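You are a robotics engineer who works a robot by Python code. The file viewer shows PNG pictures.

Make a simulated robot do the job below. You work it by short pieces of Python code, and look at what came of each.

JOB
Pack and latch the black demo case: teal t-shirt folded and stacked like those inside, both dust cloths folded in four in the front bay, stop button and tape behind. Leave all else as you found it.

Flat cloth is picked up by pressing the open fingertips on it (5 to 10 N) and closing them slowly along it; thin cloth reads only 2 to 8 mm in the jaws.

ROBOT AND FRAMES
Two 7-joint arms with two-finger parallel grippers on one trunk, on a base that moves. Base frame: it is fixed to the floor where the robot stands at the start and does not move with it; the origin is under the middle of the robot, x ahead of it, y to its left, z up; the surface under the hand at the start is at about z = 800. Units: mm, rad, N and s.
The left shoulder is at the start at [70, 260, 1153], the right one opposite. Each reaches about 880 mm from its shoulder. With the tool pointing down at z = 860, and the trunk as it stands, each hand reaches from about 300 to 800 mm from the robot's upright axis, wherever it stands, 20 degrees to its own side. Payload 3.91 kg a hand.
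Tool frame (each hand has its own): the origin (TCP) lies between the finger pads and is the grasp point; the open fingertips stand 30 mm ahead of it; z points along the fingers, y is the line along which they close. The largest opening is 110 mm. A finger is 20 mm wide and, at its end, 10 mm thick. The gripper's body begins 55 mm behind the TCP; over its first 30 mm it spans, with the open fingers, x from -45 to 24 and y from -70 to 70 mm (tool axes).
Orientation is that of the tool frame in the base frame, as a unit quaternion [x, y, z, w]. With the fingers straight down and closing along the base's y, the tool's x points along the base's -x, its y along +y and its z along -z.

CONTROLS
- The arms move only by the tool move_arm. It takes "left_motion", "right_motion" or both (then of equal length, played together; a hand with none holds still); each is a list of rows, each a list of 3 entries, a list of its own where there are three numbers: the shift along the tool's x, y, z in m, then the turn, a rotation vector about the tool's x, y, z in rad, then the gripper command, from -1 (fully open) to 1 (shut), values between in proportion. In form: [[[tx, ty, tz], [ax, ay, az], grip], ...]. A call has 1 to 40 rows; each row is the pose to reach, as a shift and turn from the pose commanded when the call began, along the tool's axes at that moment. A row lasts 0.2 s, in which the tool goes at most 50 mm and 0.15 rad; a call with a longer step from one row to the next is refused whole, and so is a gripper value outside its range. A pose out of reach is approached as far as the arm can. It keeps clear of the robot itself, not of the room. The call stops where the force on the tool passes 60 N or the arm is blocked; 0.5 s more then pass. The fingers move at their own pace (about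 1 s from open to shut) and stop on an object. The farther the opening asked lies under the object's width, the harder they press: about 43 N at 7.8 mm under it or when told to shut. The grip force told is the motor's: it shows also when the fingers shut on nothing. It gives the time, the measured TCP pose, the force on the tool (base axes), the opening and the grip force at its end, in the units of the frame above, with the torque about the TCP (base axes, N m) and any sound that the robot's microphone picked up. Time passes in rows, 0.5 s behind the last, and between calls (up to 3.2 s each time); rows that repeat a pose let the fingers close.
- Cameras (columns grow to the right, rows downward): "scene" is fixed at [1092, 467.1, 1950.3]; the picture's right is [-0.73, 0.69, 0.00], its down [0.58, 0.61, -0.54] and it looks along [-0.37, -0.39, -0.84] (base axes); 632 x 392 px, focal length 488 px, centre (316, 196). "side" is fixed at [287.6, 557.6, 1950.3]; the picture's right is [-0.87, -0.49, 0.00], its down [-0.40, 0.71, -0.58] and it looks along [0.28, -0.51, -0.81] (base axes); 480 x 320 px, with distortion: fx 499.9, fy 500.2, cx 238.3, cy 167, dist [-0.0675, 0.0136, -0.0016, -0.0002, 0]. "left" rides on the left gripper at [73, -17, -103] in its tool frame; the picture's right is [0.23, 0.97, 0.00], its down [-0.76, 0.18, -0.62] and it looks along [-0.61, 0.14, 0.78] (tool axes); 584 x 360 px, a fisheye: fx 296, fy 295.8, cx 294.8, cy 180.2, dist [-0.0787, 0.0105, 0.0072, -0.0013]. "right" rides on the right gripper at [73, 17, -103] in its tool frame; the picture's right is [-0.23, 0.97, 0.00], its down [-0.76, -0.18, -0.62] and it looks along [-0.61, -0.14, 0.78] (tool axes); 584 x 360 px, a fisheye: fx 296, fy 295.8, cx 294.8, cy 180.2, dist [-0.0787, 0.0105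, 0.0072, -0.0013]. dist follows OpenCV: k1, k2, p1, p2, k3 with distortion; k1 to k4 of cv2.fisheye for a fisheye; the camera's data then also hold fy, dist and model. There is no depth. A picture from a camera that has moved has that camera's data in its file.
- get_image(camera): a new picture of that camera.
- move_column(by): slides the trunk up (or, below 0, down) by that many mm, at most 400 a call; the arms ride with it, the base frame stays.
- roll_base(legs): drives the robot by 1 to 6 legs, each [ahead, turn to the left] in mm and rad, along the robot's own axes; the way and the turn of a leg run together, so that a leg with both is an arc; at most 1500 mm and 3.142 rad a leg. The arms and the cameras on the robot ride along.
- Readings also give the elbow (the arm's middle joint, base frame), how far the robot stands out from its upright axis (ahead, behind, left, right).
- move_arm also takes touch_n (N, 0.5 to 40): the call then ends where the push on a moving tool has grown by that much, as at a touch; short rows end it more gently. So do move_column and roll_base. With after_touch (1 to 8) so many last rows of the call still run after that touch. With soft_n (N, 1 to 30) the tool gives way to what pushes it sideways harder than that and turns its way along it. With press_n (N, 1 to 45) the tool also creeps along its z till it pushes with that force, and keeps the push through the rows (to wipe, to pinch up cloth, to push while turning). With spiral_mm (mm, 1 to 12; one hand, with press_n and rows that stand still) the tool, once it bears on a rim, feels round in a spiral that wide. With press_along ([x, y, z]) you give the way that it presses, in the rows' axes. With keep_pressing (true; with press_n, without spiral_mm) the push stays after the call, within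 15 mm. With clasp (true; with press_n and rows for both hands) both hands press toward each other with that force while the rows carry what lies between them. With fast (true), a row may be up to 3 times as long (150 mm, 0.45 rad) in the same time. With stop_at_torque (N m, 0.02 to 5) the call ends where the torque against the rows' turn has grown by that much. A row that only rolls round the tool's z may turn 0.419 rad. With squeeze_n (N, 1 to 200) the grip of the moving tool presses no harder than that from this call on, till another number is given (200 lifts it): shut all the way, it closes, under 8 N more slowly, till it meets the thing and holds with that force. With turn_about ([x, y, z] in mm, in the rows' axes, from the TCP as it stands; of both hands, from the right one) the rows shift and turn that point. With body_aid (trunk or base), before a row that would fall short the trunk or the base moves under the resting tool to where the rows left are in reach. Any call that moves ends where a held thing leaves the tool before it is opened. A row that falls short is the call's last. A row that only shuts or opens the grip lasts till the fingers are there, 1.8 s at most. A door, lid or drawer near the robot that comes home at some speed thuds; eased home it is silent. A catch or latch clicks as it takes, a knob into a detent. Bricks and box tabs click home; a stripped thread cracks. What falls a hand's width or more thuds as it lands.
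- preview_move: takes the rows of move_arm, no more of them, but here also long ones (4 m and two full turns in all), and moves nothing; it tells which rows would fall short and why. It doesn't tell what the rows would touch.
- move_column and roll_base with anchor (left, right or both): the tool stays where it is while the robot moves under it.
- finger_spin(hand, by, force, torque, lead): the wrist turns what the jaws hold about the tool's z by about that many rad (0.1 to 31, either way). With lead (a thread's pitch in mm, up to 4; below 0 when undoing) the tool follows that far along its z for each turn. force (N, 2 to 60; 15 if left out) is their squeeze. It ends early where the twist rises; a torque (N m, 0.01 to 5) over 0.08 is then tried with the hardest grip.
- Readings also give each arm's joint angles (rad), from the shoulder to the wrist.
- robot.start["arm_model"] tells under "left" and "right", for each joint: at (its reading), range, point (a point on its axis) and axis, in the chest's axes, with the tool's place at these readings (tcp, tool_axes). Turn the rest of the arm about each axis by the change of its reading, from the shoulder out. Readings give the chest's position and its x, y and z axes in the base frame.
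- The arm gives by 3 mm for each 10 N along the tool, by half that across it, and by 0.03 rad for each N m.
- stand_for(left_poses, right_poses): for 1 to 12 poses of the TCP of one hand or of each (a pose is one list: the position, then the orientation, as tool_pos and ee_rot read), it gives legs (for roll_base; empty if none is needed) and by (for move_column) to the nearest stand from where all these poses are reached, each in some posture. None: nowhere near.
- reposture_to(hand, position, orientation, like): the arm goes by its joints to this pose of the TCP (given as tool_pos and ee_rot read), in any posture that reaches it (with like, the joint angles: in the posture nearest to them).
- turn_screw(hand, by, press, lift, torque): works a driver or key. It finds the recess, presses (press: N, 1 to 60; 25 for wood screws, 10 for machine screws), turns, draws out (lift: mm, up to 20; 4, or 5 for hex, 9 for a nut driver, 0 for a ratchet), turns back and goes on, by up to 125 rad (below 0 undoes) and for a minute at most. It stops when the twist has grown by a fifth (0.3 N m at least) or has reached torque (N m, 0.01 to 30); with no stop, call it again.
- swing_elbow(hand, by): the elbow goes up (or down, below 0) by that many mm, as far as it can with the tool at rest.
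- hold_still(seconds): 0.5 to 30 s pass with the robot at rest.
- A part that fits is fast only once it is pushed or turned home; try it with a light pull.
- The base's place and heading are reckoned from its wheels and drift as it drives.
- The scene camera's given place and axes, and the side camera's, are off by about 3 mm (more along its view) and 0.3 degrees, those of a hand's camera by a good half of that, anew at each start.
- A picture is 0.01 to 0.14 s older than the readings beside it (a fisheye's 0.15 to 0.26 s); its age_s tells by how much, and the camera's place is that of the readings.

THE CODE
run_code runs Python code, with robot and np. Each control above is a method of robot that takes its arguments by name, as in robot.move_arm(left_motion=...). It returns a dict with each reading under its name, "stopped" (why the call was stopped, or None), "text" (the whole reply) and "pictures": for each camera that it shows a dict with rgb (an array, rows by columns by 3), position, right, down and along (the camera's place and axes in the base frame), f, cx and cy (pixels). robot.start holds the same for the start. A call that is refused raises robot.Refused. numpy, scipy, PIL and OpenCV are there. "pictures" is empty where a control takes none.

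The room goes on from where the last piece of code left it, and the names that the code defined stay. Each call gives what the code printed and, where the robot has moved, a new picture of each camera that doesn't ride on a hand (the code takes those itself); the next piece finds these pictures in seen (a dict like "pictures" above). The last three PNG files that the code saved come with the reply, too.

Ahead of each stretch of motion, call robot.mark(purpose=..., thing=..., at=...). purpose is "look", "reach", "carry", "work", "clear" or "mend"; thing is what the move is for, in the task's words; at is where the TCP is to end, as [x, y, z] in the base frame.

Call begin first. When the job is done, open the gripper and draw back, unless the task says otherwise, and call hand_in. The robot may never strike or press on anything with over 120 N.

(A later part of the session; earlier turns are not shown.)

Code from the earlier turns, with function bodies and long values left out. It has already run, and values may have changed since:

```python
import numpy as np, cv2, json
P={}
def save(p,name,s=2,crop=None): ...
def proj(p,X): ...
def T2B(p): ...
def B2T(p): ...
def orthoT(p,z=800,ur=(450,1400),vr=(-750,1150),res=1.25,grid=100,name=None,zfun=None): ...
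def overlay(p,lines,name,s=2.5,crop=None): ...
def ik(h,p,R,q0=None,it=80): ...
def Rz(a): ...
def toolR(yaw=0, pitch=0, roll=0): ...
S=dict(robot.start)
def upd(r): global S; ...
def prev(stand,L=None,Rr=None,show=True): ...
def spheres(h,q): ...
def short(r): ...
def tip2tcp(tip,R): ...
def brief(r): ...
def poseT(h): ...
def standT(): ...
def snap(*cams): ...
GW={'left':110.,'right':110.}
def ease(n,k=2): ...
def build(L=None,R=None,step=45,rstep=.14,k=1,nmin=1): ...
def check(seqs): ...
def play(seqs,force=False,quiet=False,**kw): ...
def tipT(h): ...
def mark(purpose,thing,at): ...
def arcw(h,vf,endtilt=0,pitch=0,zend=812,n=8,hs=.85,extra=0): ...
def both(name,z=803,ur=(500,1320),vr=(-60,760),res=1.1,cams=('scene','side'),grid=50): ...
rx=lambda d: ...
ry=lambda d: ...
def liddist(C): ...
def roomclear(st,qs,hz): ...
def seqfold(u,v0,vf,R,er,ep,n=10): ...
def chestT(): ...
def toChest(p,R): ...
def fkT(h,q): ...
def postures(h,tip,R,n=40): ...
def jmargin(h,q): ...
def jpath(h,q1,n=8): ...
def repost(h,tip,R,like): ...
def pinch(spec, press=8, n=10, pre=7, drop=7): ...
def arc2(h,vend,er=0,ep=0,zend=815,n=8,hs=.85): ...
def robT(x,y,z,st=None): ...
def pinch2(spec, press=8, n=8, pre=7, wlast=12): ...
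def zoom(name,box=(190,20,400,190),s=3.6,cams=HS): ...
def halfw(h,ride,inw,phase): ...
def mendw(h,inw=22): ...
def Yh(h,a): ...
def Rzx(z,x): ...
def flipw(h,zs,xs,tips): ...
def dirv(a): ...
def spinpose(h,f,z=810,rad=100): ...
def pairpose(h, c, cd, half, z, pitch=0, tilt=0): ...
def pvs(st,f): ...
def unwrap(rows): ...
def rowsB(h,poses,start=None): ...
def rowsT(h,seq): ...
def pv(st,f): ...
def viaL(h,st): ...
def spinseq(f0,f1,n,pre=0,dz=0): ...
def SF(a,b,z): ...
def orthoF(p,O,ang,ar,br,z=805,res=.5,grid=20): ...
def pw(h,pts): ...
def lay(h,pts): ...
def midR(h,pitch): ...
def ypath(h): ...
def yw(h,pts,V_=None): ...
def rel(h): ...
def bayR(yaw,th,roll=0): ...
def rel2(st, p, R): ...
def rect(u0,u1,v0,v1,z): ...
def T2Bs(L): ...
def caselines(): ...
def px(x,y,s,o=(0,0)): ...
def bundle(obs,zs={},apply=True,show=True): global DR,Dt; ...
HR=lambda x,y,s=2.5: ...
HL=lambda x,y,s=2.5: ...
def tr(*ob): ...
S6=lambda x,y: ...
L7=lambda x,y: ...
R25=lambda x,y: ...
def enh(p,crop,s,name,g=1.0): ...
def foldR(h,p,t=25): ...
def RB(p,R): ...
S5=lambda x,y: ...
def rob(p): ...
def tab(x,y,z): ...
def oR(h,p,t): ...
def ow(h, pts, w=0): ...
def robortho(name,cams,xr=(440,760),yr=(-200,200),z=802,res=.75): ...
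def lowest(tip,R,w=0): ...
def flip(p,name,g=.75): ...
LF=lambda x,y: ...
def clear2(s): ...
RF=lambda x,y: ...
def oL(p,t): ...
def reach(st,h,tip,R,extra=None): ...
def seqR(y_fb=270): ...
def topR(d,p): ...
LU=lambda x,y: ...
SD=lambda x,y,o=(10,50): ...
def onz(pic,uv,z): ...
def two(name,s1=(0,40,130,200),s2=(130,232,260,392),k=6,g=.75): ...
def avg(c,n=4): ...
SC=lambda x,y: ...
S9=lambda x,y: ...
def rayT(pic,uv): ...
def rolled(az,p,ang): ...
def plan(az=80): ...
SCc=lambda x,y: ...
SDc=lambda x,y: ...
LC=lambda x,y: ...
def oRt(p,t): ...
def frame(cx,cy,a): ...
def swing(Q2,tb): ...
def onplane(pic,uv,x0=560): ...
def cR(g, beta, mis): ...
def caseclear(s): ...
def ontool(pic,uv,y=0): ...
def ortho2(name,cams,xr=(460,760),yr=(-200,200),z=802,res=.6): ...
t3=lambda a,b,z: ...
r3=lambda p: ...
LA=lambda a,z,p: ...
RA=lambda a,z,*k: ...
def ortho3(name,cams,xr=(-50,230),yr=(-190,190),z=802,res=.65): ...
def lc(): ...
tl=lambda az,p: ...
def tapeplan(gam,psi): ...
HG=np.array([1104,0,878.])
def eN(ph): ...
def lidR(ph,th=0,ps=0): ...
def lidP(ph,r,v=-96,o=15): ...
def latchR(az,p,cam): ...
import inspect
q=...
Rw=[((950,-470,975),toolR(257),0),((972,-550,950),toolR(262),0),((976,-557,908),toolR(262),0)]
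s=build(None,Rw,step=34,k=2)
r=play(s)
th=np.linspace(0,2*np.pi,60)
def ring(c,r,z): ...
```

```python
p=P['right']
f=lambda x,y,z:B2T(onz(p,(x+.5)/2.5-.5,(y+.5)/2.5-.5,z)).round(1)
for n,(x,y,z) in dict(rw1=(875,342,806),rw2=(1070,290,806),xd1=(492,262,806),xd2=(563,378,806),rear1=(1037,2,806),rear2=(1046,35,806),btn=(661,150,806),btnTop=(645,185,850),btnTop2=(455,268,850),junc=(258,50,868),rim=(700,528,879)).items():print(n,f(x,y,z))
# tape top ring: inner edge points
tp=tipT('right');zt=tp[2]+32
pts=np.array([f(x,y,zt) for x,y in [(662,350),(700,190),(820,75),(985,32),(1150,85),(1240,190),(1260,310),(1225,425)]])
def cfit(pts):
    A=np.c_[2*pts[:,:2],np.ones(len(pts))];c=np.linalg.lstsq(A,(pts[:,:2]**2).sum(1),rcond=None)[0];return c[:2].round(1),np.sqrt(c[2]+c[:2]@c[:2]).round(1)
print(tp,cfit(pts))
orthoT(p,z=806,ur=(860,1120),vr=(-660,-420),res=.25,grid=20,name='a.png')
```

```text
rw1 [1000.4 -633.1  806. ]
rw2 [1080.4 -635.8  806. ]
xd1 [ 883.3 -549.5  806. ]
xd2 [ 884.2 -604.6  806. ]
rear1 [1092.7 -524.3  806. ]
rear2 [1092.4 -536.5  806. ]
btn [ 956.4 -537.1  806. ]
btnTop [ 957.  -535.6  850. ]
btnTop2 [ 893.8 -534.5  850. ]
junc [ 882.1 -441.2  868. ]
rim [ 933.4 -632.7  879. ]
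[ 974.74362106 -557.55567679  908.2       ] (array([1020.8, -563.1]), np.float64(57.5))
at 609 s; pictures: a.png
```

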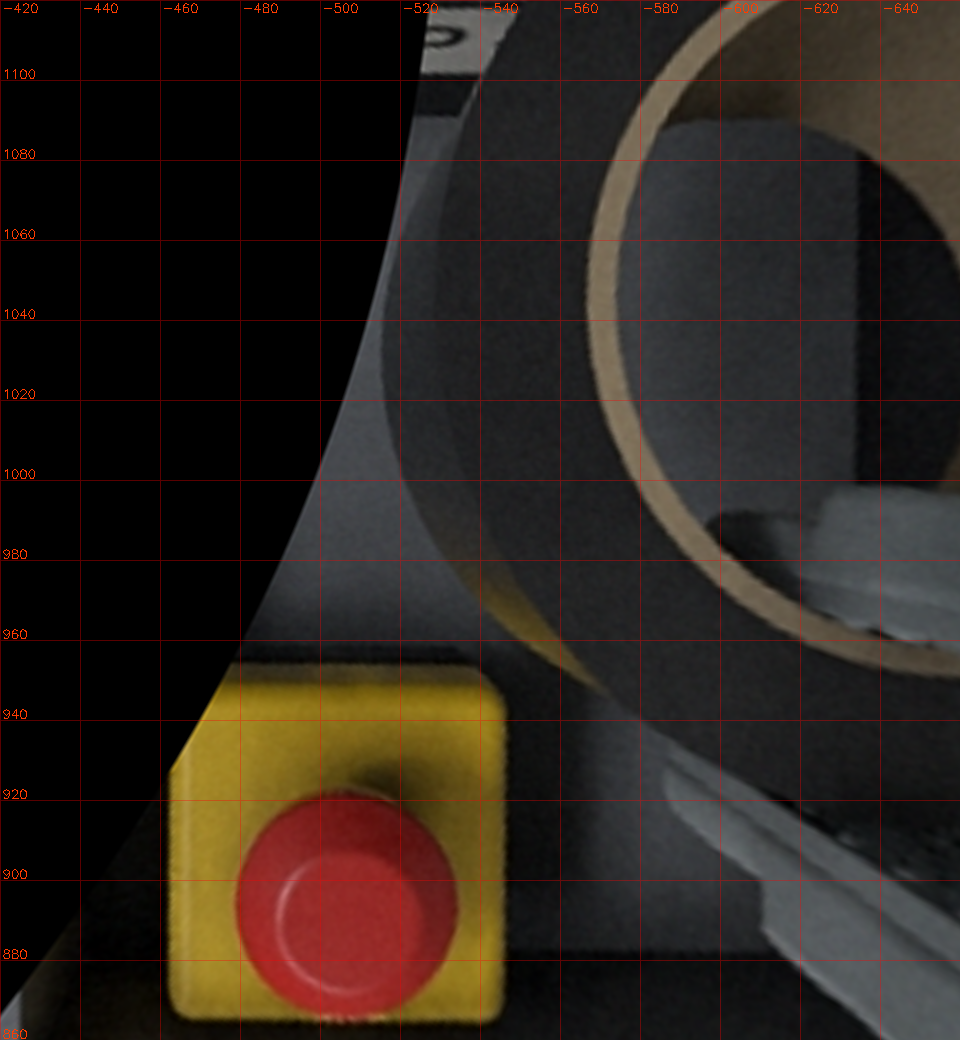

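```python
R=toolR(262)
s=build(None,[((975,-558,834),R,0)],step=22,k=2);print(len(s['right']),check(s),clear2(s))
s2={'right':[(p-[0,0,d],Rr,w) for d in (4,8,11,14,17) for (p,Rr,w) in [s['right'][-1]]]}
r=play(s)
if not r['stopped']:
    r=play(s2,touch_n=3)
snap('right','left');save(P['right'],'c.png',2)
```

```text
6 every row is in reach {'arms': 533, 'lid': 56, 'wallR': 32, 'wallB': 242, 'ik': 0}
t=611.3 stopped=None
 left: T[ 954.8  241.  1093.9] tip[ 961.3  224.6 1069.6] z[ 0.22 -0.55 -0.81] y[ 0.93  0.37 -0.  ] F[-0.3 -0.6 -0.2] w=35.1 g=0.0 q=[ 1.89  0.94 -1.93  2.34 -0.77 -0.12  1.85] elb[ 865.  597. 1355.]
 right: T[ 975.5 -558.2  864.4] tip[ 975.6 -558.2  834.4] z[ 0. -0. -1.] y[ 0.99 -0.13  0.  ] F[-0.6 -0.1 -2.4] w=20.5 g=43.2 q=[ 1.47  0.76 -2.34  0.75 -0.87  0.52 -2.9 ] elb[ 752. -449. 1237.]
 stand [ 485.6  102.3   -6.3 1288.4]
 right joints allow a turn about the tool's z of: [6.283, -0.175]
t=612.8 stopped=stopped in row 5 (right hand): the force on the tool changed by as much as was asked; the commanded pose now lies on the row's line, as far along as the tool got
 left: T[ 954.5  241.  1093.9] tip[ 961.   224.6 1069.6] z[ 0.22 -0.55 -0.81] y[ 0.93  0.37 -0.  ] F[-0.2 -0.6 -0.3] w=35.1 g=0.1 q=[ 1.89  0.94 -1.93  2.34 -0.77 -0.12  1.85] elb[ 865.  597. 1355.]
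 right: T[ 974.2 -557.9  853.8] tip[ 974.2 -558.   823.8] z[ 0. -0. -1.] y[ 0.99 -0.14  0.  ] F[-0.4 -0.3 -2.1] w=20.5 g=43.6 q=[ 1.44  0.74 -2.34  0.72 -0.85  0.52 -2.89] elb[ 754. -445. 1228.]
 stand [ 485.3  102.3   -6.3 1288.3]
 right joints allow a turn about the tool's z of: [6.283, -0.175]
 stopped in row 5 (right hand): the force on the tool changed by as much as was asked; the commanded pose now lies on the row's line, as far along as the tool got
at 613 s; pictures: scene, side, c.png
```

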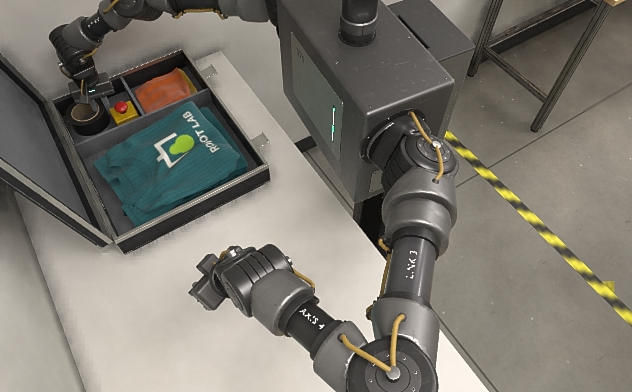

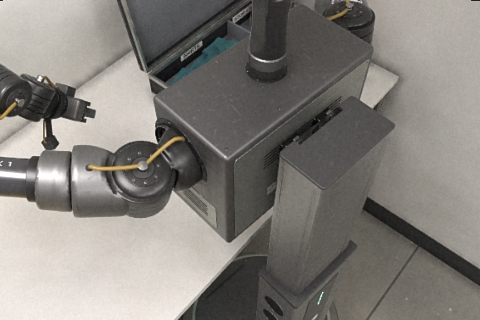

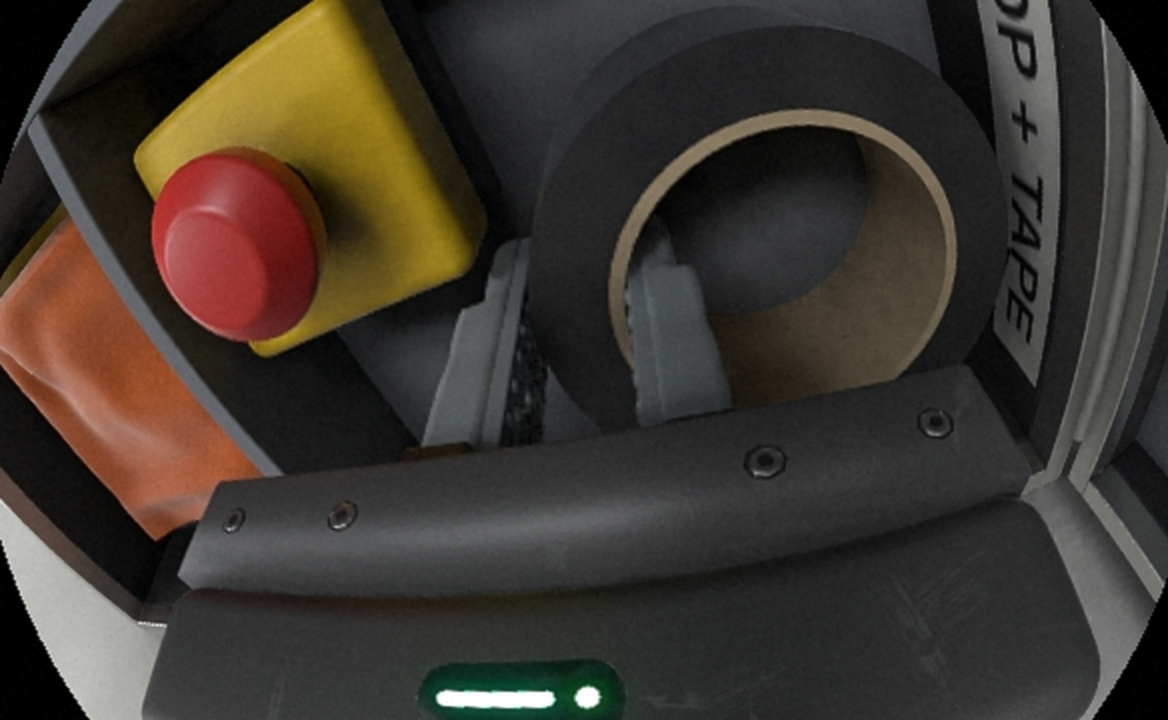

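```python
PL0=avg('left',6) if False else P['left']
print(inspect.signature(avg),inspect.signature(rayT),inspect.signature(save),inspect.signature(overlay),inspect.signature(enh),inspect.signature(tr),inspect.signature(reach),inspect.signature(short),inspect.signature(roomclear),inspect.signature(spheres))
save(P['left'],'a.png',10,(255,65,335,225))
snap('scene','side')
save(P['scene'],'b.png',7,(0,30,160,270))
save(P['side'],'c.png',9,(90,0,270,110))
```

```text
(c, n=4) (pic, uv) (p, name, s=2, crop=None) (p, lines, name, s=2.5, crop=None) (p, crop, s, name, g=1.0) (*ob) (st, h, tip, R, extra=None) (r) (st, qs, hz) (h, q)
at 613 s; pictures: a.png, b.png, c.png
```

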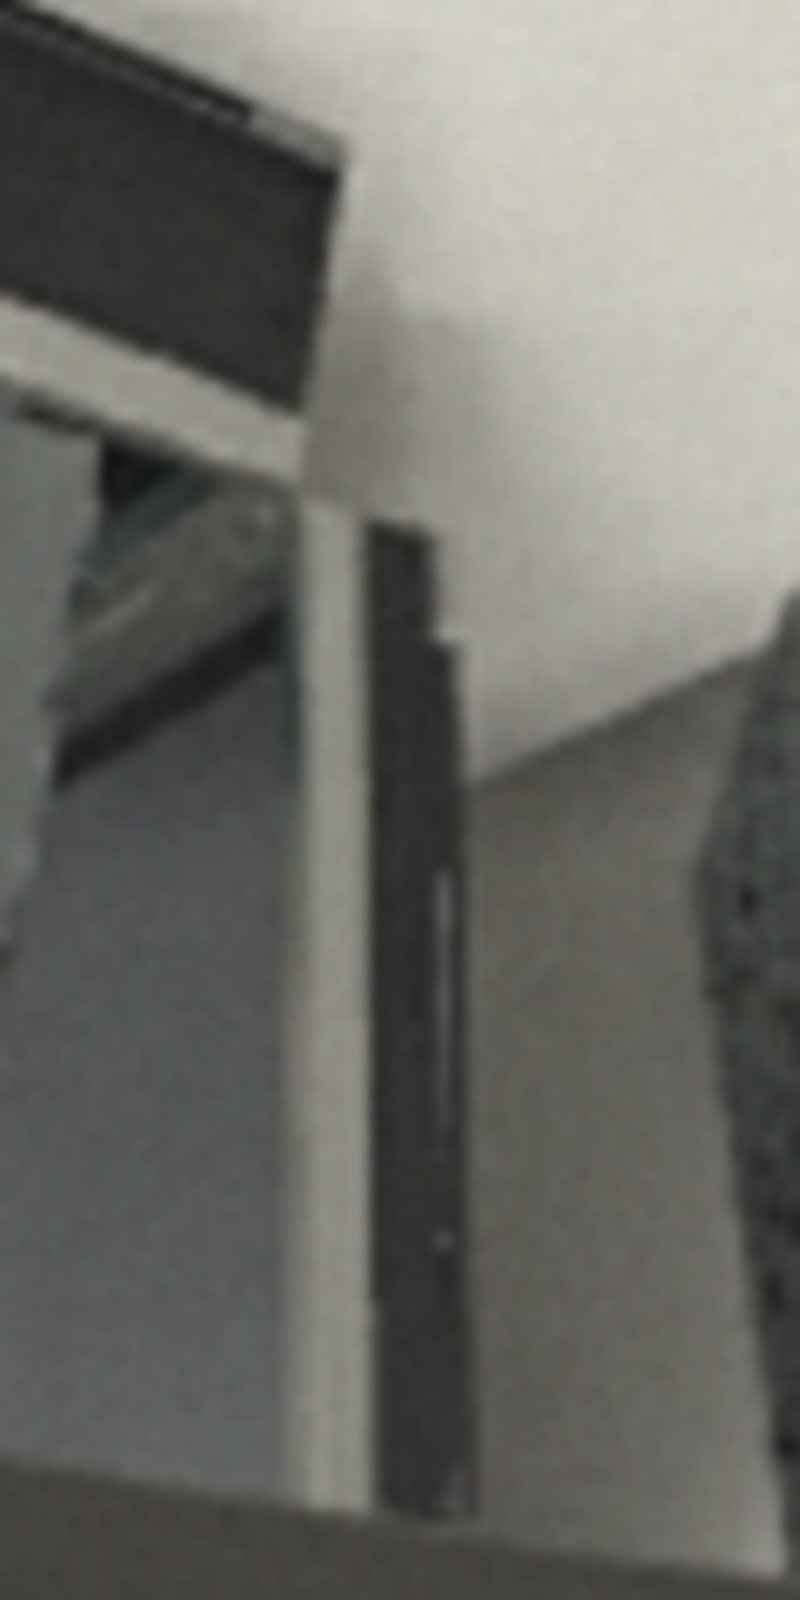

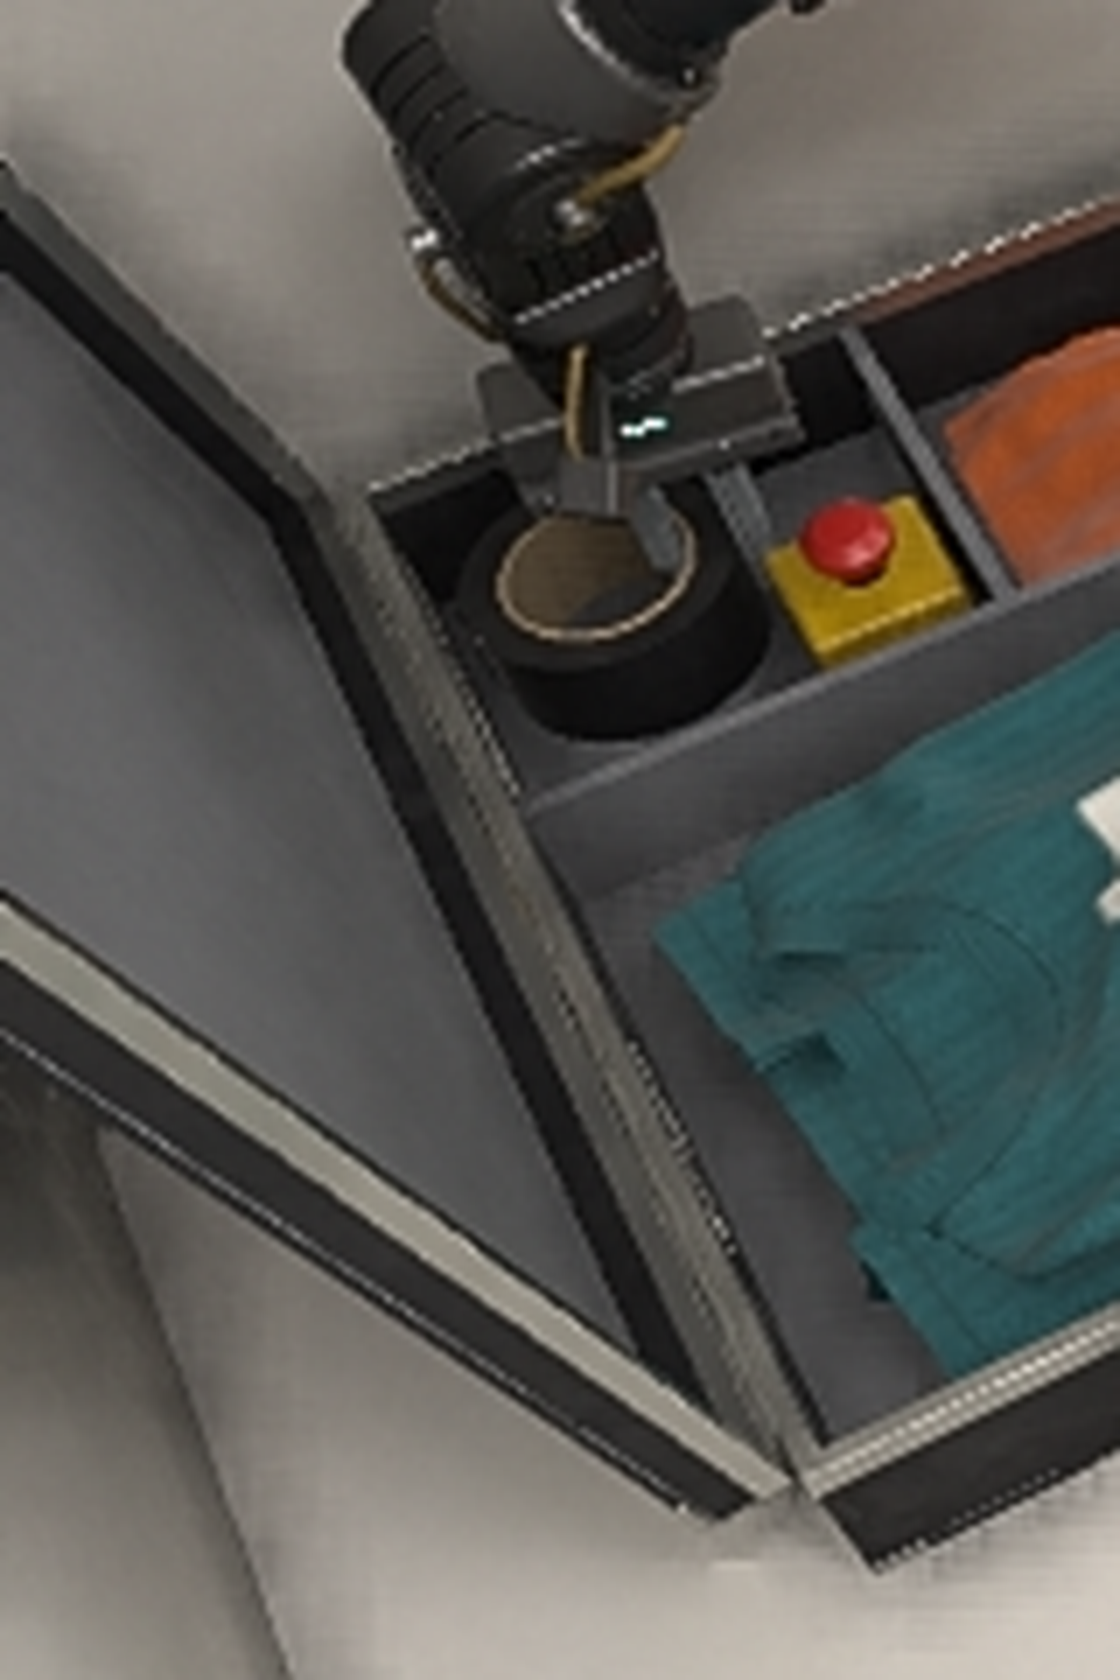

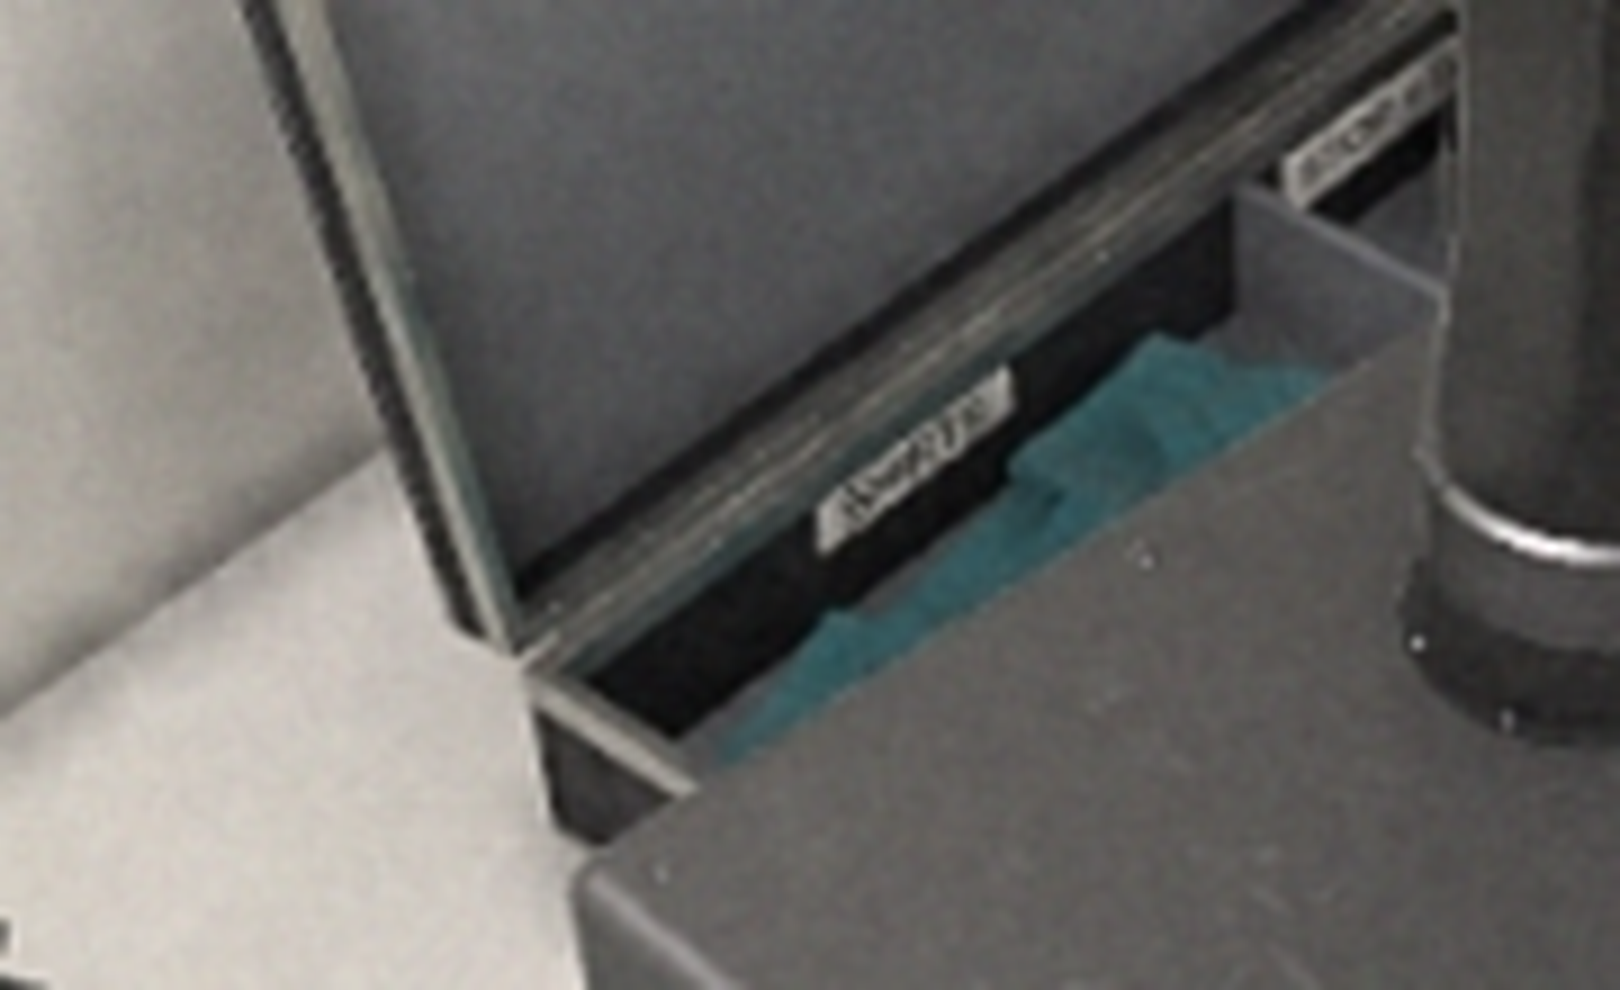

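```python
import cv2
from PIL import Image,ImageDraw
def projN(p,X):
    return np.array([proj(p,T2B(x)) for x in X])
def orthoV(p,v=-78,ur=(1040,1240),zr=(790,1240),res=.5,grid=20,lines=[]):
    us=np.arange(ur[0],ur[1]+1,10.);zs=np.arange(zr[1],zr[0]-1,-10.)
    G=np.array([[proj(p,T2B(np.array([u,v,z]))) for u in us] for z in zs],np.float32)
    W=int((us[-1]-us[0])/res);H=int((zs[0]-zs[-1])/res)
    from scipy.ndimage import map_coordinates as mc
    yy,xx=np.mgrid[0:H,0:W];c=[yy*res/10,xx*res/10]
    mx=mc(G[...,0],c,order=1).astype(np.float32);my=mc(G[...,1],c,order=1).astype(np.float32)
    im=Image.fromarray(cv2.remap(np.asarray(p['rgb']).astype(np.uint8),mx,my,cv2.INTER_CUBIC));d=ImageDraw.Draw(im)
    for u in np.arange(np.ceil(ur[0]/grid)*grid,ur[1],grid):d.line([((u-ur[0])/res,0),((u-ur[0])/res,12)],fill='red');d.text(((u-ur[0])/res+2,12),str(int(u)),fill='red')
    for z in np.arange(np.ceil(zr[0]/grid)*grid,zr[1],grid):d.line([(0,(zr[1]-z)/res),(12,(zr[1]-z)/res)],fill='red');d.text((12,(zr[1]-z)/res),str(int(z)),fill='red')
    for L in lines:d.line([((a-ur[0])/res,(zr[1]-b)/res) for a,_,b in L],fill='lime')
    return im
def hcat(ims,name):
    o=Image.new('RGB',(sum(i.width for i in ims),max(i.height for i in ims)));x=0
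    for i in ims:o.paste(i,(x,0));x+=i.width
    o.save(name)
lidbox=lambda ph:[[lidP(ph,r,-78,o) for r,o in((0,0),(440,0),(440,30),(0,30),(0,0))]]
hcat([orthoV(P[c],res=.35,lines=lidbox(100)) for c in('left','scene','side')],'a.png');print(HG)
```

```text
[1104.    0.  878.]
at 613 s; pictures: a.png
```

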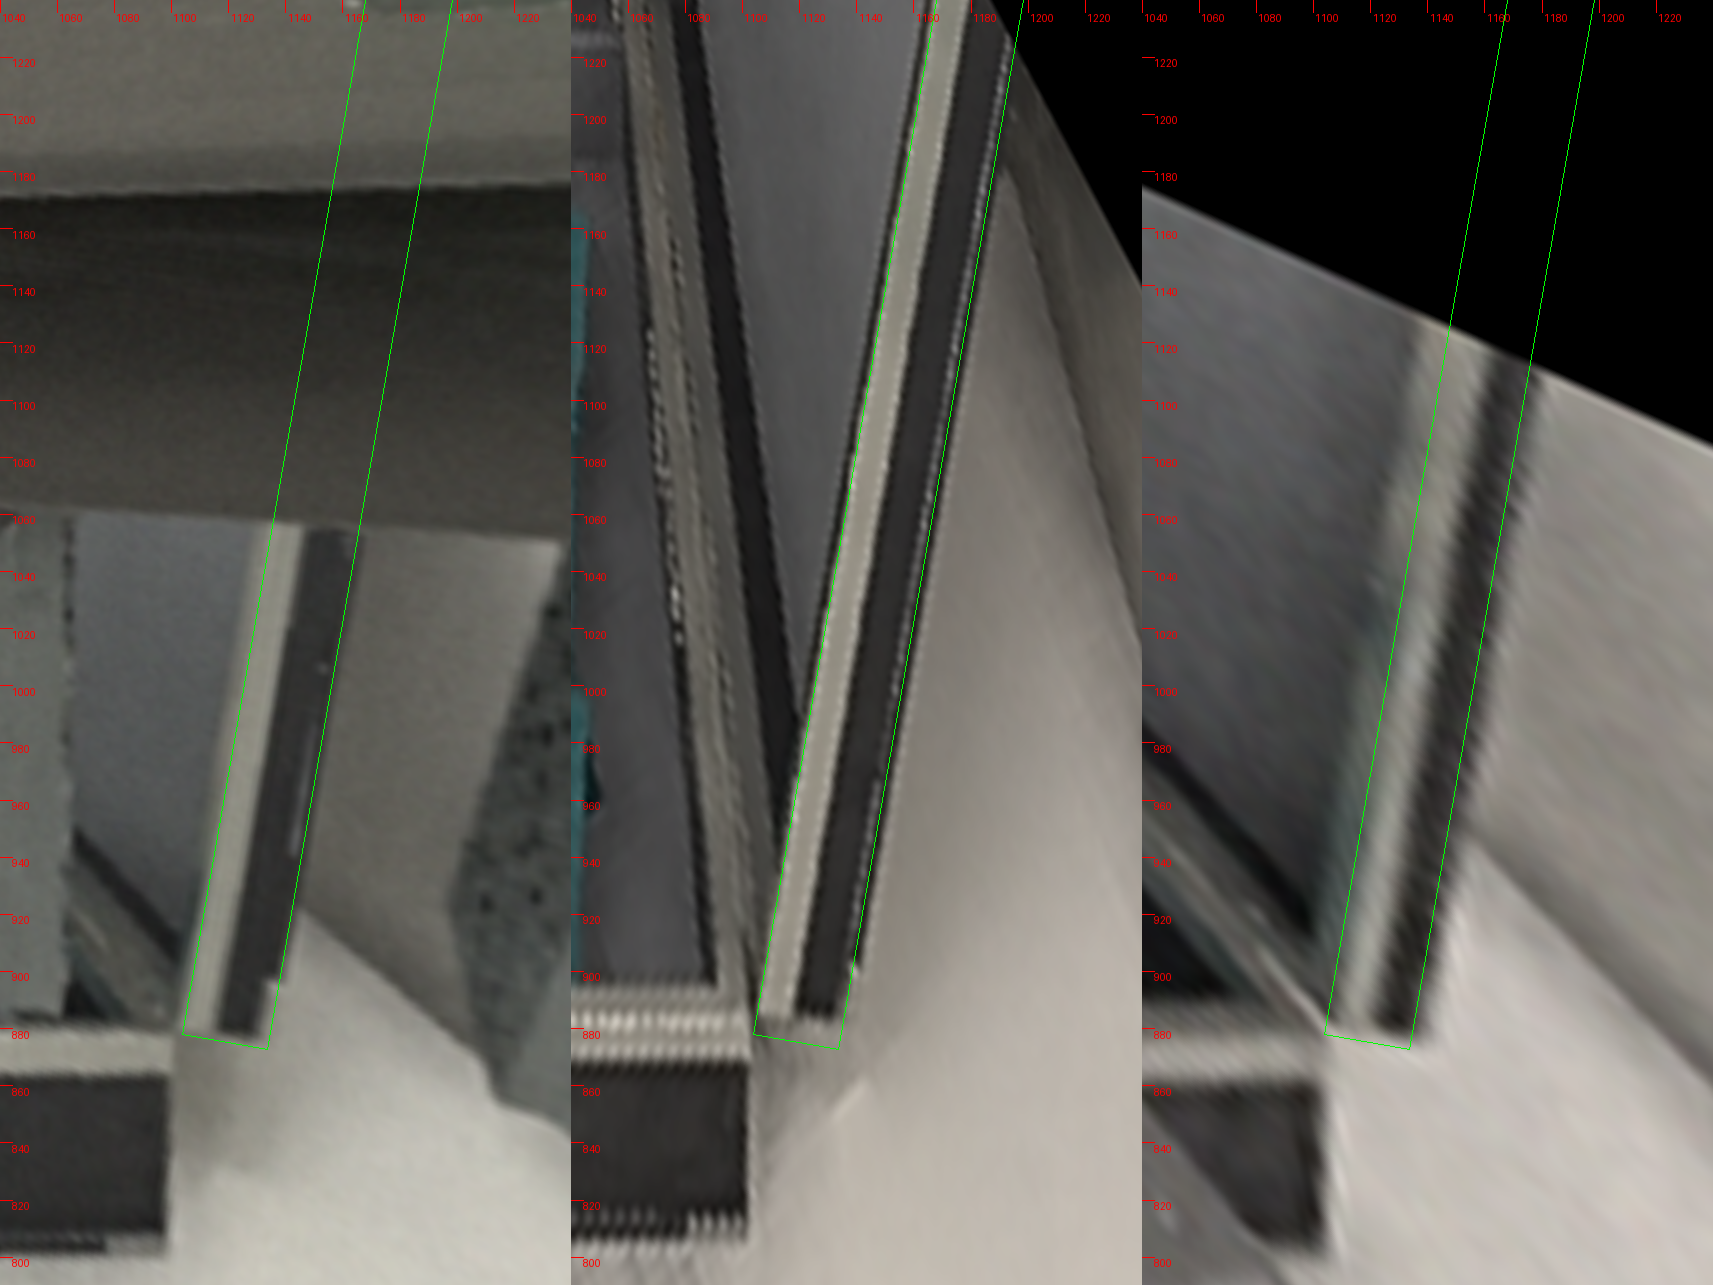

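```python
def latchpath(v,az,p):
    R=tl(az,p);return [(tip2tcp(np.array([u,v,z],float),R),R) for u,z in((590,880),(600,845),(625,838),(630,865),(642,885),(657,892))]
def okp(st,L=None,R=None):
    try:r=prev(st,L,R,show=False)
    except robot.Refused as e:return 'REF'
    return 'ok' if 'every row is in reach' in r['text'] else '--'
stC=standT()[:3]
print('from C')
for dz in(0,130):
  for h,v,azs in(('R',-531,(-60,-40,-20,0)),('L',-190,(-90,-70,-50,-30)),('R',-190,(30,60,90))):
    for p in(35,45,55):
        print(dz,h,v,p,[(az,okp((*stC,dz),latchpath(v,az,p) if h=='L' else None,latchpath(v,az,p) if h=='R' else None)) for az in azs])
```

```text
from C
0 R -531 35 [(-60, 'ok'), (-40, 'ok'), (-20, 'ok'), (0, 'ok')]
0 R -531 45 [(-60, '--'), (-40, 'ok'), (-20, 'ok'), (0, 'ok')]
0 R -531 55 [(-60, '--'), (-40, '--'), (-20, '--'), (0, 'ok')]
0 L -190 35 [(-90, '--'), (-70, '--'), (-50, '--'), (-30, '--')]
0 L -190 45 [(-90, '--'), (-70, '--'), (-50, '--'), (-30, '--')]
0 L -190 55 [(-90, '--'), (-70, '--'), (-50, '--'), (-30, '--')]
0 R -190 35 [(30, '--'), (60, '--'), (90, 'ok')]
0 R -190 45 [(30, '--'), (60, 'ok'), (90, 'ok')]
0 R -190 55 [(30, '--'), (60, 'ok'), (90, 'ok')]
130 R -531 35 [(-60, 'ok'), (-40, 'ok'), (-20, 'ok'), (0, 'ok')]
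130 R -531 45 [(-60, 'ok'), (-40, 'ok'), (-20, 'ok'), (0, 'ok')]
130 R -531 55 [(-60, 'ok'), (-40, 'ok'), (-20, 'ok'), (0, 'ok')]
130 L -190 35 [(-90, '--'), (-70, '--'), (-50, '--'), (-30, '--')]
130 L -190 45 [(-90, '--'), (-70, '--'), (-50, '--'), (-30, '--')]
130 L -190 55 [(-90, '--'), (-70, '--'), (-50, '--'), (-30, '--')]
130 R -190 35 [(30, 'ok'), (60, 'ok'), (90, 'ok')]
130 R -190 45 [(30, 'ok'), (60, 'ok'), (90, 'ok')]
130 R -190 55 [(30, 'ok'), (60, 'ok'), (90, 'ok')]
at 613 s; pictures: scene, side
```

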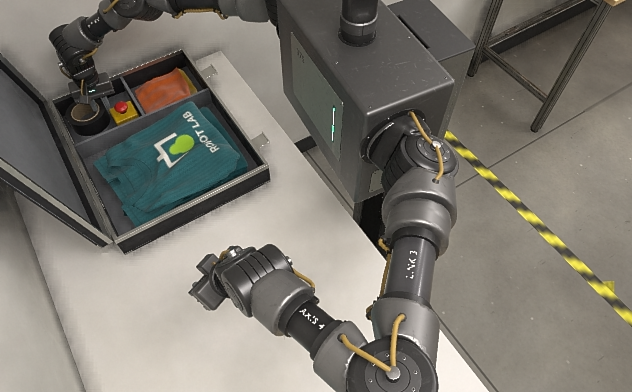

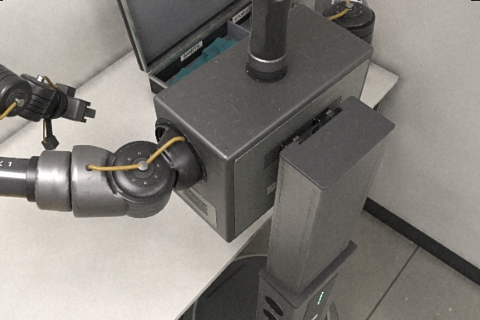

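```python
tp=tipT('right');R=toolR(262)
Rw=[(tp+[0,0,40],R,34),(tp+[-4,2,95],R,34),((915,-530,985),toolR(255),34),((760,-500,1005),tl(40,15),15),((640,-520,975),tl(10,38),0),((592,-531,925),tl(0,48),0)]
Lw=[(lidP(100,280,40,-10),lidR(100,0),50),(lidP(100,300,-45,17),lidR(100,-8),56)]
s=build(Lw,Rw,step=42,k=2)
print(len(s['right']),check(s),clear2(s),caseclear(s))
def trace(s,h,every=2):
    q=np.array(S[h+'_joint angles']);st=standT()
    for j,(p,R,w) in enumerate(s[h]):
        q,e=ik(h,*toChest(p,R),q);C,rr=spheres(h,q);C=C@Rz(np.radians(st[2])).T+[st[0],st[1],st[3]]
        i=np.argmin(C[:,1]-rr)
        if j%every==0 or j==len(s[h])-1:print(j,p.round(),round(w),q.round(2),i,(C[i,1]-rr[i]+657).round(),C[i].round(),'elb',C[4].round())
    return q
trace(s,'right');trace(s,'left',4)
```

```text
22 every row is in reach {'arms': 537, 'lid': 26, 'wallR': 32, 'wallB': 56, 'ik': 0} (-25, 106)
0 [ 974. -558.  866.] 10 [ 1.47  0.76 -2.34  0.76 -0.87  0.51 -2.9 ] 10 44.0 [1007. -573.  946.] elb [ 765. -452. 1218.]
2 [ 973. -557.  925.] 34 [ 1.64  0.83 -2.35  0.9  -0.99  0.46 -2.91] 10 45.0 [1006. -572. 1006.] elb [ 754. -468. 1263.]
4 [ 948. -544.  990.] 34 [ 1.85  0.95 -2.31  1.17 -1.15  0.34 -2.82] 10 56.0 [ 980. -561. 1071.] elb [ 716. -493. 1307.]
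6 [ 896. -526. 1020.] 32 [ 1.99  1.14 -2.27  1.47 -1.26  0.23 -2.61] 10 68.0 [ 925. -549. 1100.] elb [ 654. -521. 1316.]
8 [ 844. -514. 1029.] 26 [ 2.09  1.34 -2.22  1.68 -1.32  0.17 -2.4 ] 4 59.0 [ 585. -540. 1297.] elb [ 585. -540. 1297.]
10 [ 790. -507. 1033.] 20 [ 2.2   1.57 -2.17  1.85 -1.43  0.12 -2.23] 4 55.0 [ 517. -544. 1260.] elb [ 517. -544. 1260.]
12 [ 742. -505. 1033.] 14 [ 1.94  1.77 -1.84  1.97 -1.43  0.12 -2.11] 7 63.0 [ 678. -542. 1291.] elb [ 449. -533. 1235.]
14 [ 698. -510. 1027.] 9 [ 1.97  2.   -1.81  2.05 -1.38  0.11 -2.09] 7 57.0 [ 598. -548. 1272.] elb [ 377. -504. 1202.]
16 [ 657. -517. 1014.] 4 [ 2.    2.21 -1.8   2.06 -1.31  0.11 -2.12] 10 52.0 [ 619. -565. 1077.] elb [ 317. -459. 1169.]
18 [ 615. -524.  994.] 0 [ 2.03  2.43 -1.81  2.04 -1.23  0.12 -2.19] 10 50.0 [ 562. -567. 1050.] elb [ 272. -403. 1135.]
20 [ 577. -530.  954.] 0 [ 1.79  2.52 -2.05  1.97 -0.7   0.23 -2.27] 10 51.0 [ 513. -566. 1003.] elb [ 220. -364. 1182.]
21 [ 570. -531.  945.] 0 [ 1.79  2.54 -2.1   1.95 -0.64  0.25 -2.29] 10 51.0 [ 504. -566.  992.] elb [ 215. -356. 1181.]
0 [ 960.  240. 1096.] 36 [ 1.88  0.94 -1.92  2.32 -0.75 -0.1   1.83] 13 872.0 [ 960.  240. 1096.] elb [ 850.  608. 1382.]
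4 [1013.  216. 1116.] 40 [ 1.77  0.96 -1.87  2.1  -0.54  0.1   1.64] 13 848.0 [1013.  216. 1116.] elb [ 854.  612. 1357.]
8 [1064.  176. 1133.] 43 [ 1.64  0.87 -1.81  1.86 -0.31  0.3   1.55] 13 808.0 [1064.  176. 1133.] elb [ 880.  588. 1328.]
12 [1108.  124. 1146.] 47 [ 1.49  0.73 -1.72  1.61 -0.09  0.49  1.54] 13 756.0 [1108.  124. 1146.] elb [ 914.  543. 1288.]
16 [1145.   65. 1157.] 50 [ 1.35  0.52 -1.61  1.32  0.07  0.66  1.56] 13 697.0 [1145.   65. 1157.] elb [ 941.  476. 1243.]
20 [1167.   -8. 1170.] 56 [ 1.38  0.37 -1.6   1.24  0.05  0.46  1.58] 13 624.0 [1167.   -8. 1170.] elb [ 956.  419. 1249.]
21 [1169.  -15. 1171.] 56 [ 1.38  0.35 -1.6   1.23  0.05  0.44  1.58] 13 617.0 [1169.  -15. 1171.] elb [ 957.  413. 1249.]
at 613 s; pictures: scene, side
```

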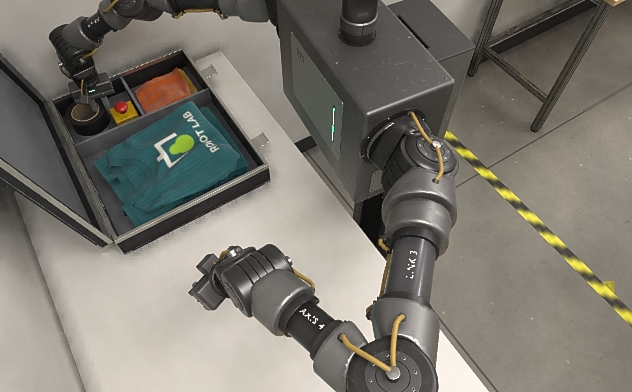

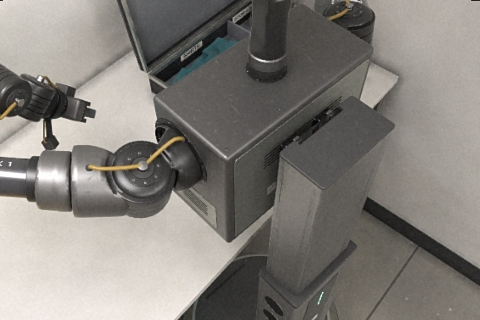

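```python
GW['right']=34
s=build(Lw,Rw,step=40,k=2)
pr,Rr=poseT('right');pl,Rl=poseT('left')
s['right']=[(pr,Rr,34)]+s['right'];s['left']=[(pl,Rl,35)]+s['left']
print([ (np.round(a[0]),round(a[2])) for a in s['right'][:5]])
mark('clear','tape',tip2tcp(np.array([592,-531,925.]),tl(0,48)))
r=play(s)
snap('right','left','scene')
overlay(P['left'],caselines(),'a.png',2.5);overlay(P['right'],caselines(),'b.png',2.5)
save(P['scene'],'c.png',5,(0,20,300,280))
```

```text
[(array([ 974., -558.,  854.]), 34), (array([ 974., -558.,  866.]), 34), (array([ 974., -558.,  889.]), 34), (array([ 973., -557.,  925.]), 34), (array([ 968., -555.,  958.]), 34)]
t=618.3 stopped=None
 left: T[1168.4  -14.6 1171.3] tip[1172.5  -44.3 1170.7] z[ 0.14 -0.99 -0.02] y[ 0.97  0.14 -0.17] F[ 0.5 -1.2 -0.7] w=55.1 g=0.1 q=[ 1.38  0.35 -1.57  1.24  0.04  0.44  1.57] elb[ 956.  396. 1217.]
 right: T[ 570.2 -530.3  945.3] tip[ 592.5 -530.4  925.3] z[ 0.74 -0.   -0.67] y[-0. -1. -0.] F[-0.5  1.3 -0.9] w=0.0 g=32.4 q=[ 1.84  2.56 -2.07  1.95 -0.71  0.24 -2.3 ] elb[ 188. -349. 1193.]
 stand [ 485.   102.6   -6.3 1288.2]
 left joints allow a turn about the tool's z of: [5.236, -2.618]
 right joints allow a turn about the tool's z of: [5.236, -0.698]
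at 618 s; pictures: scene, side, a.png, b.png, c.png
```

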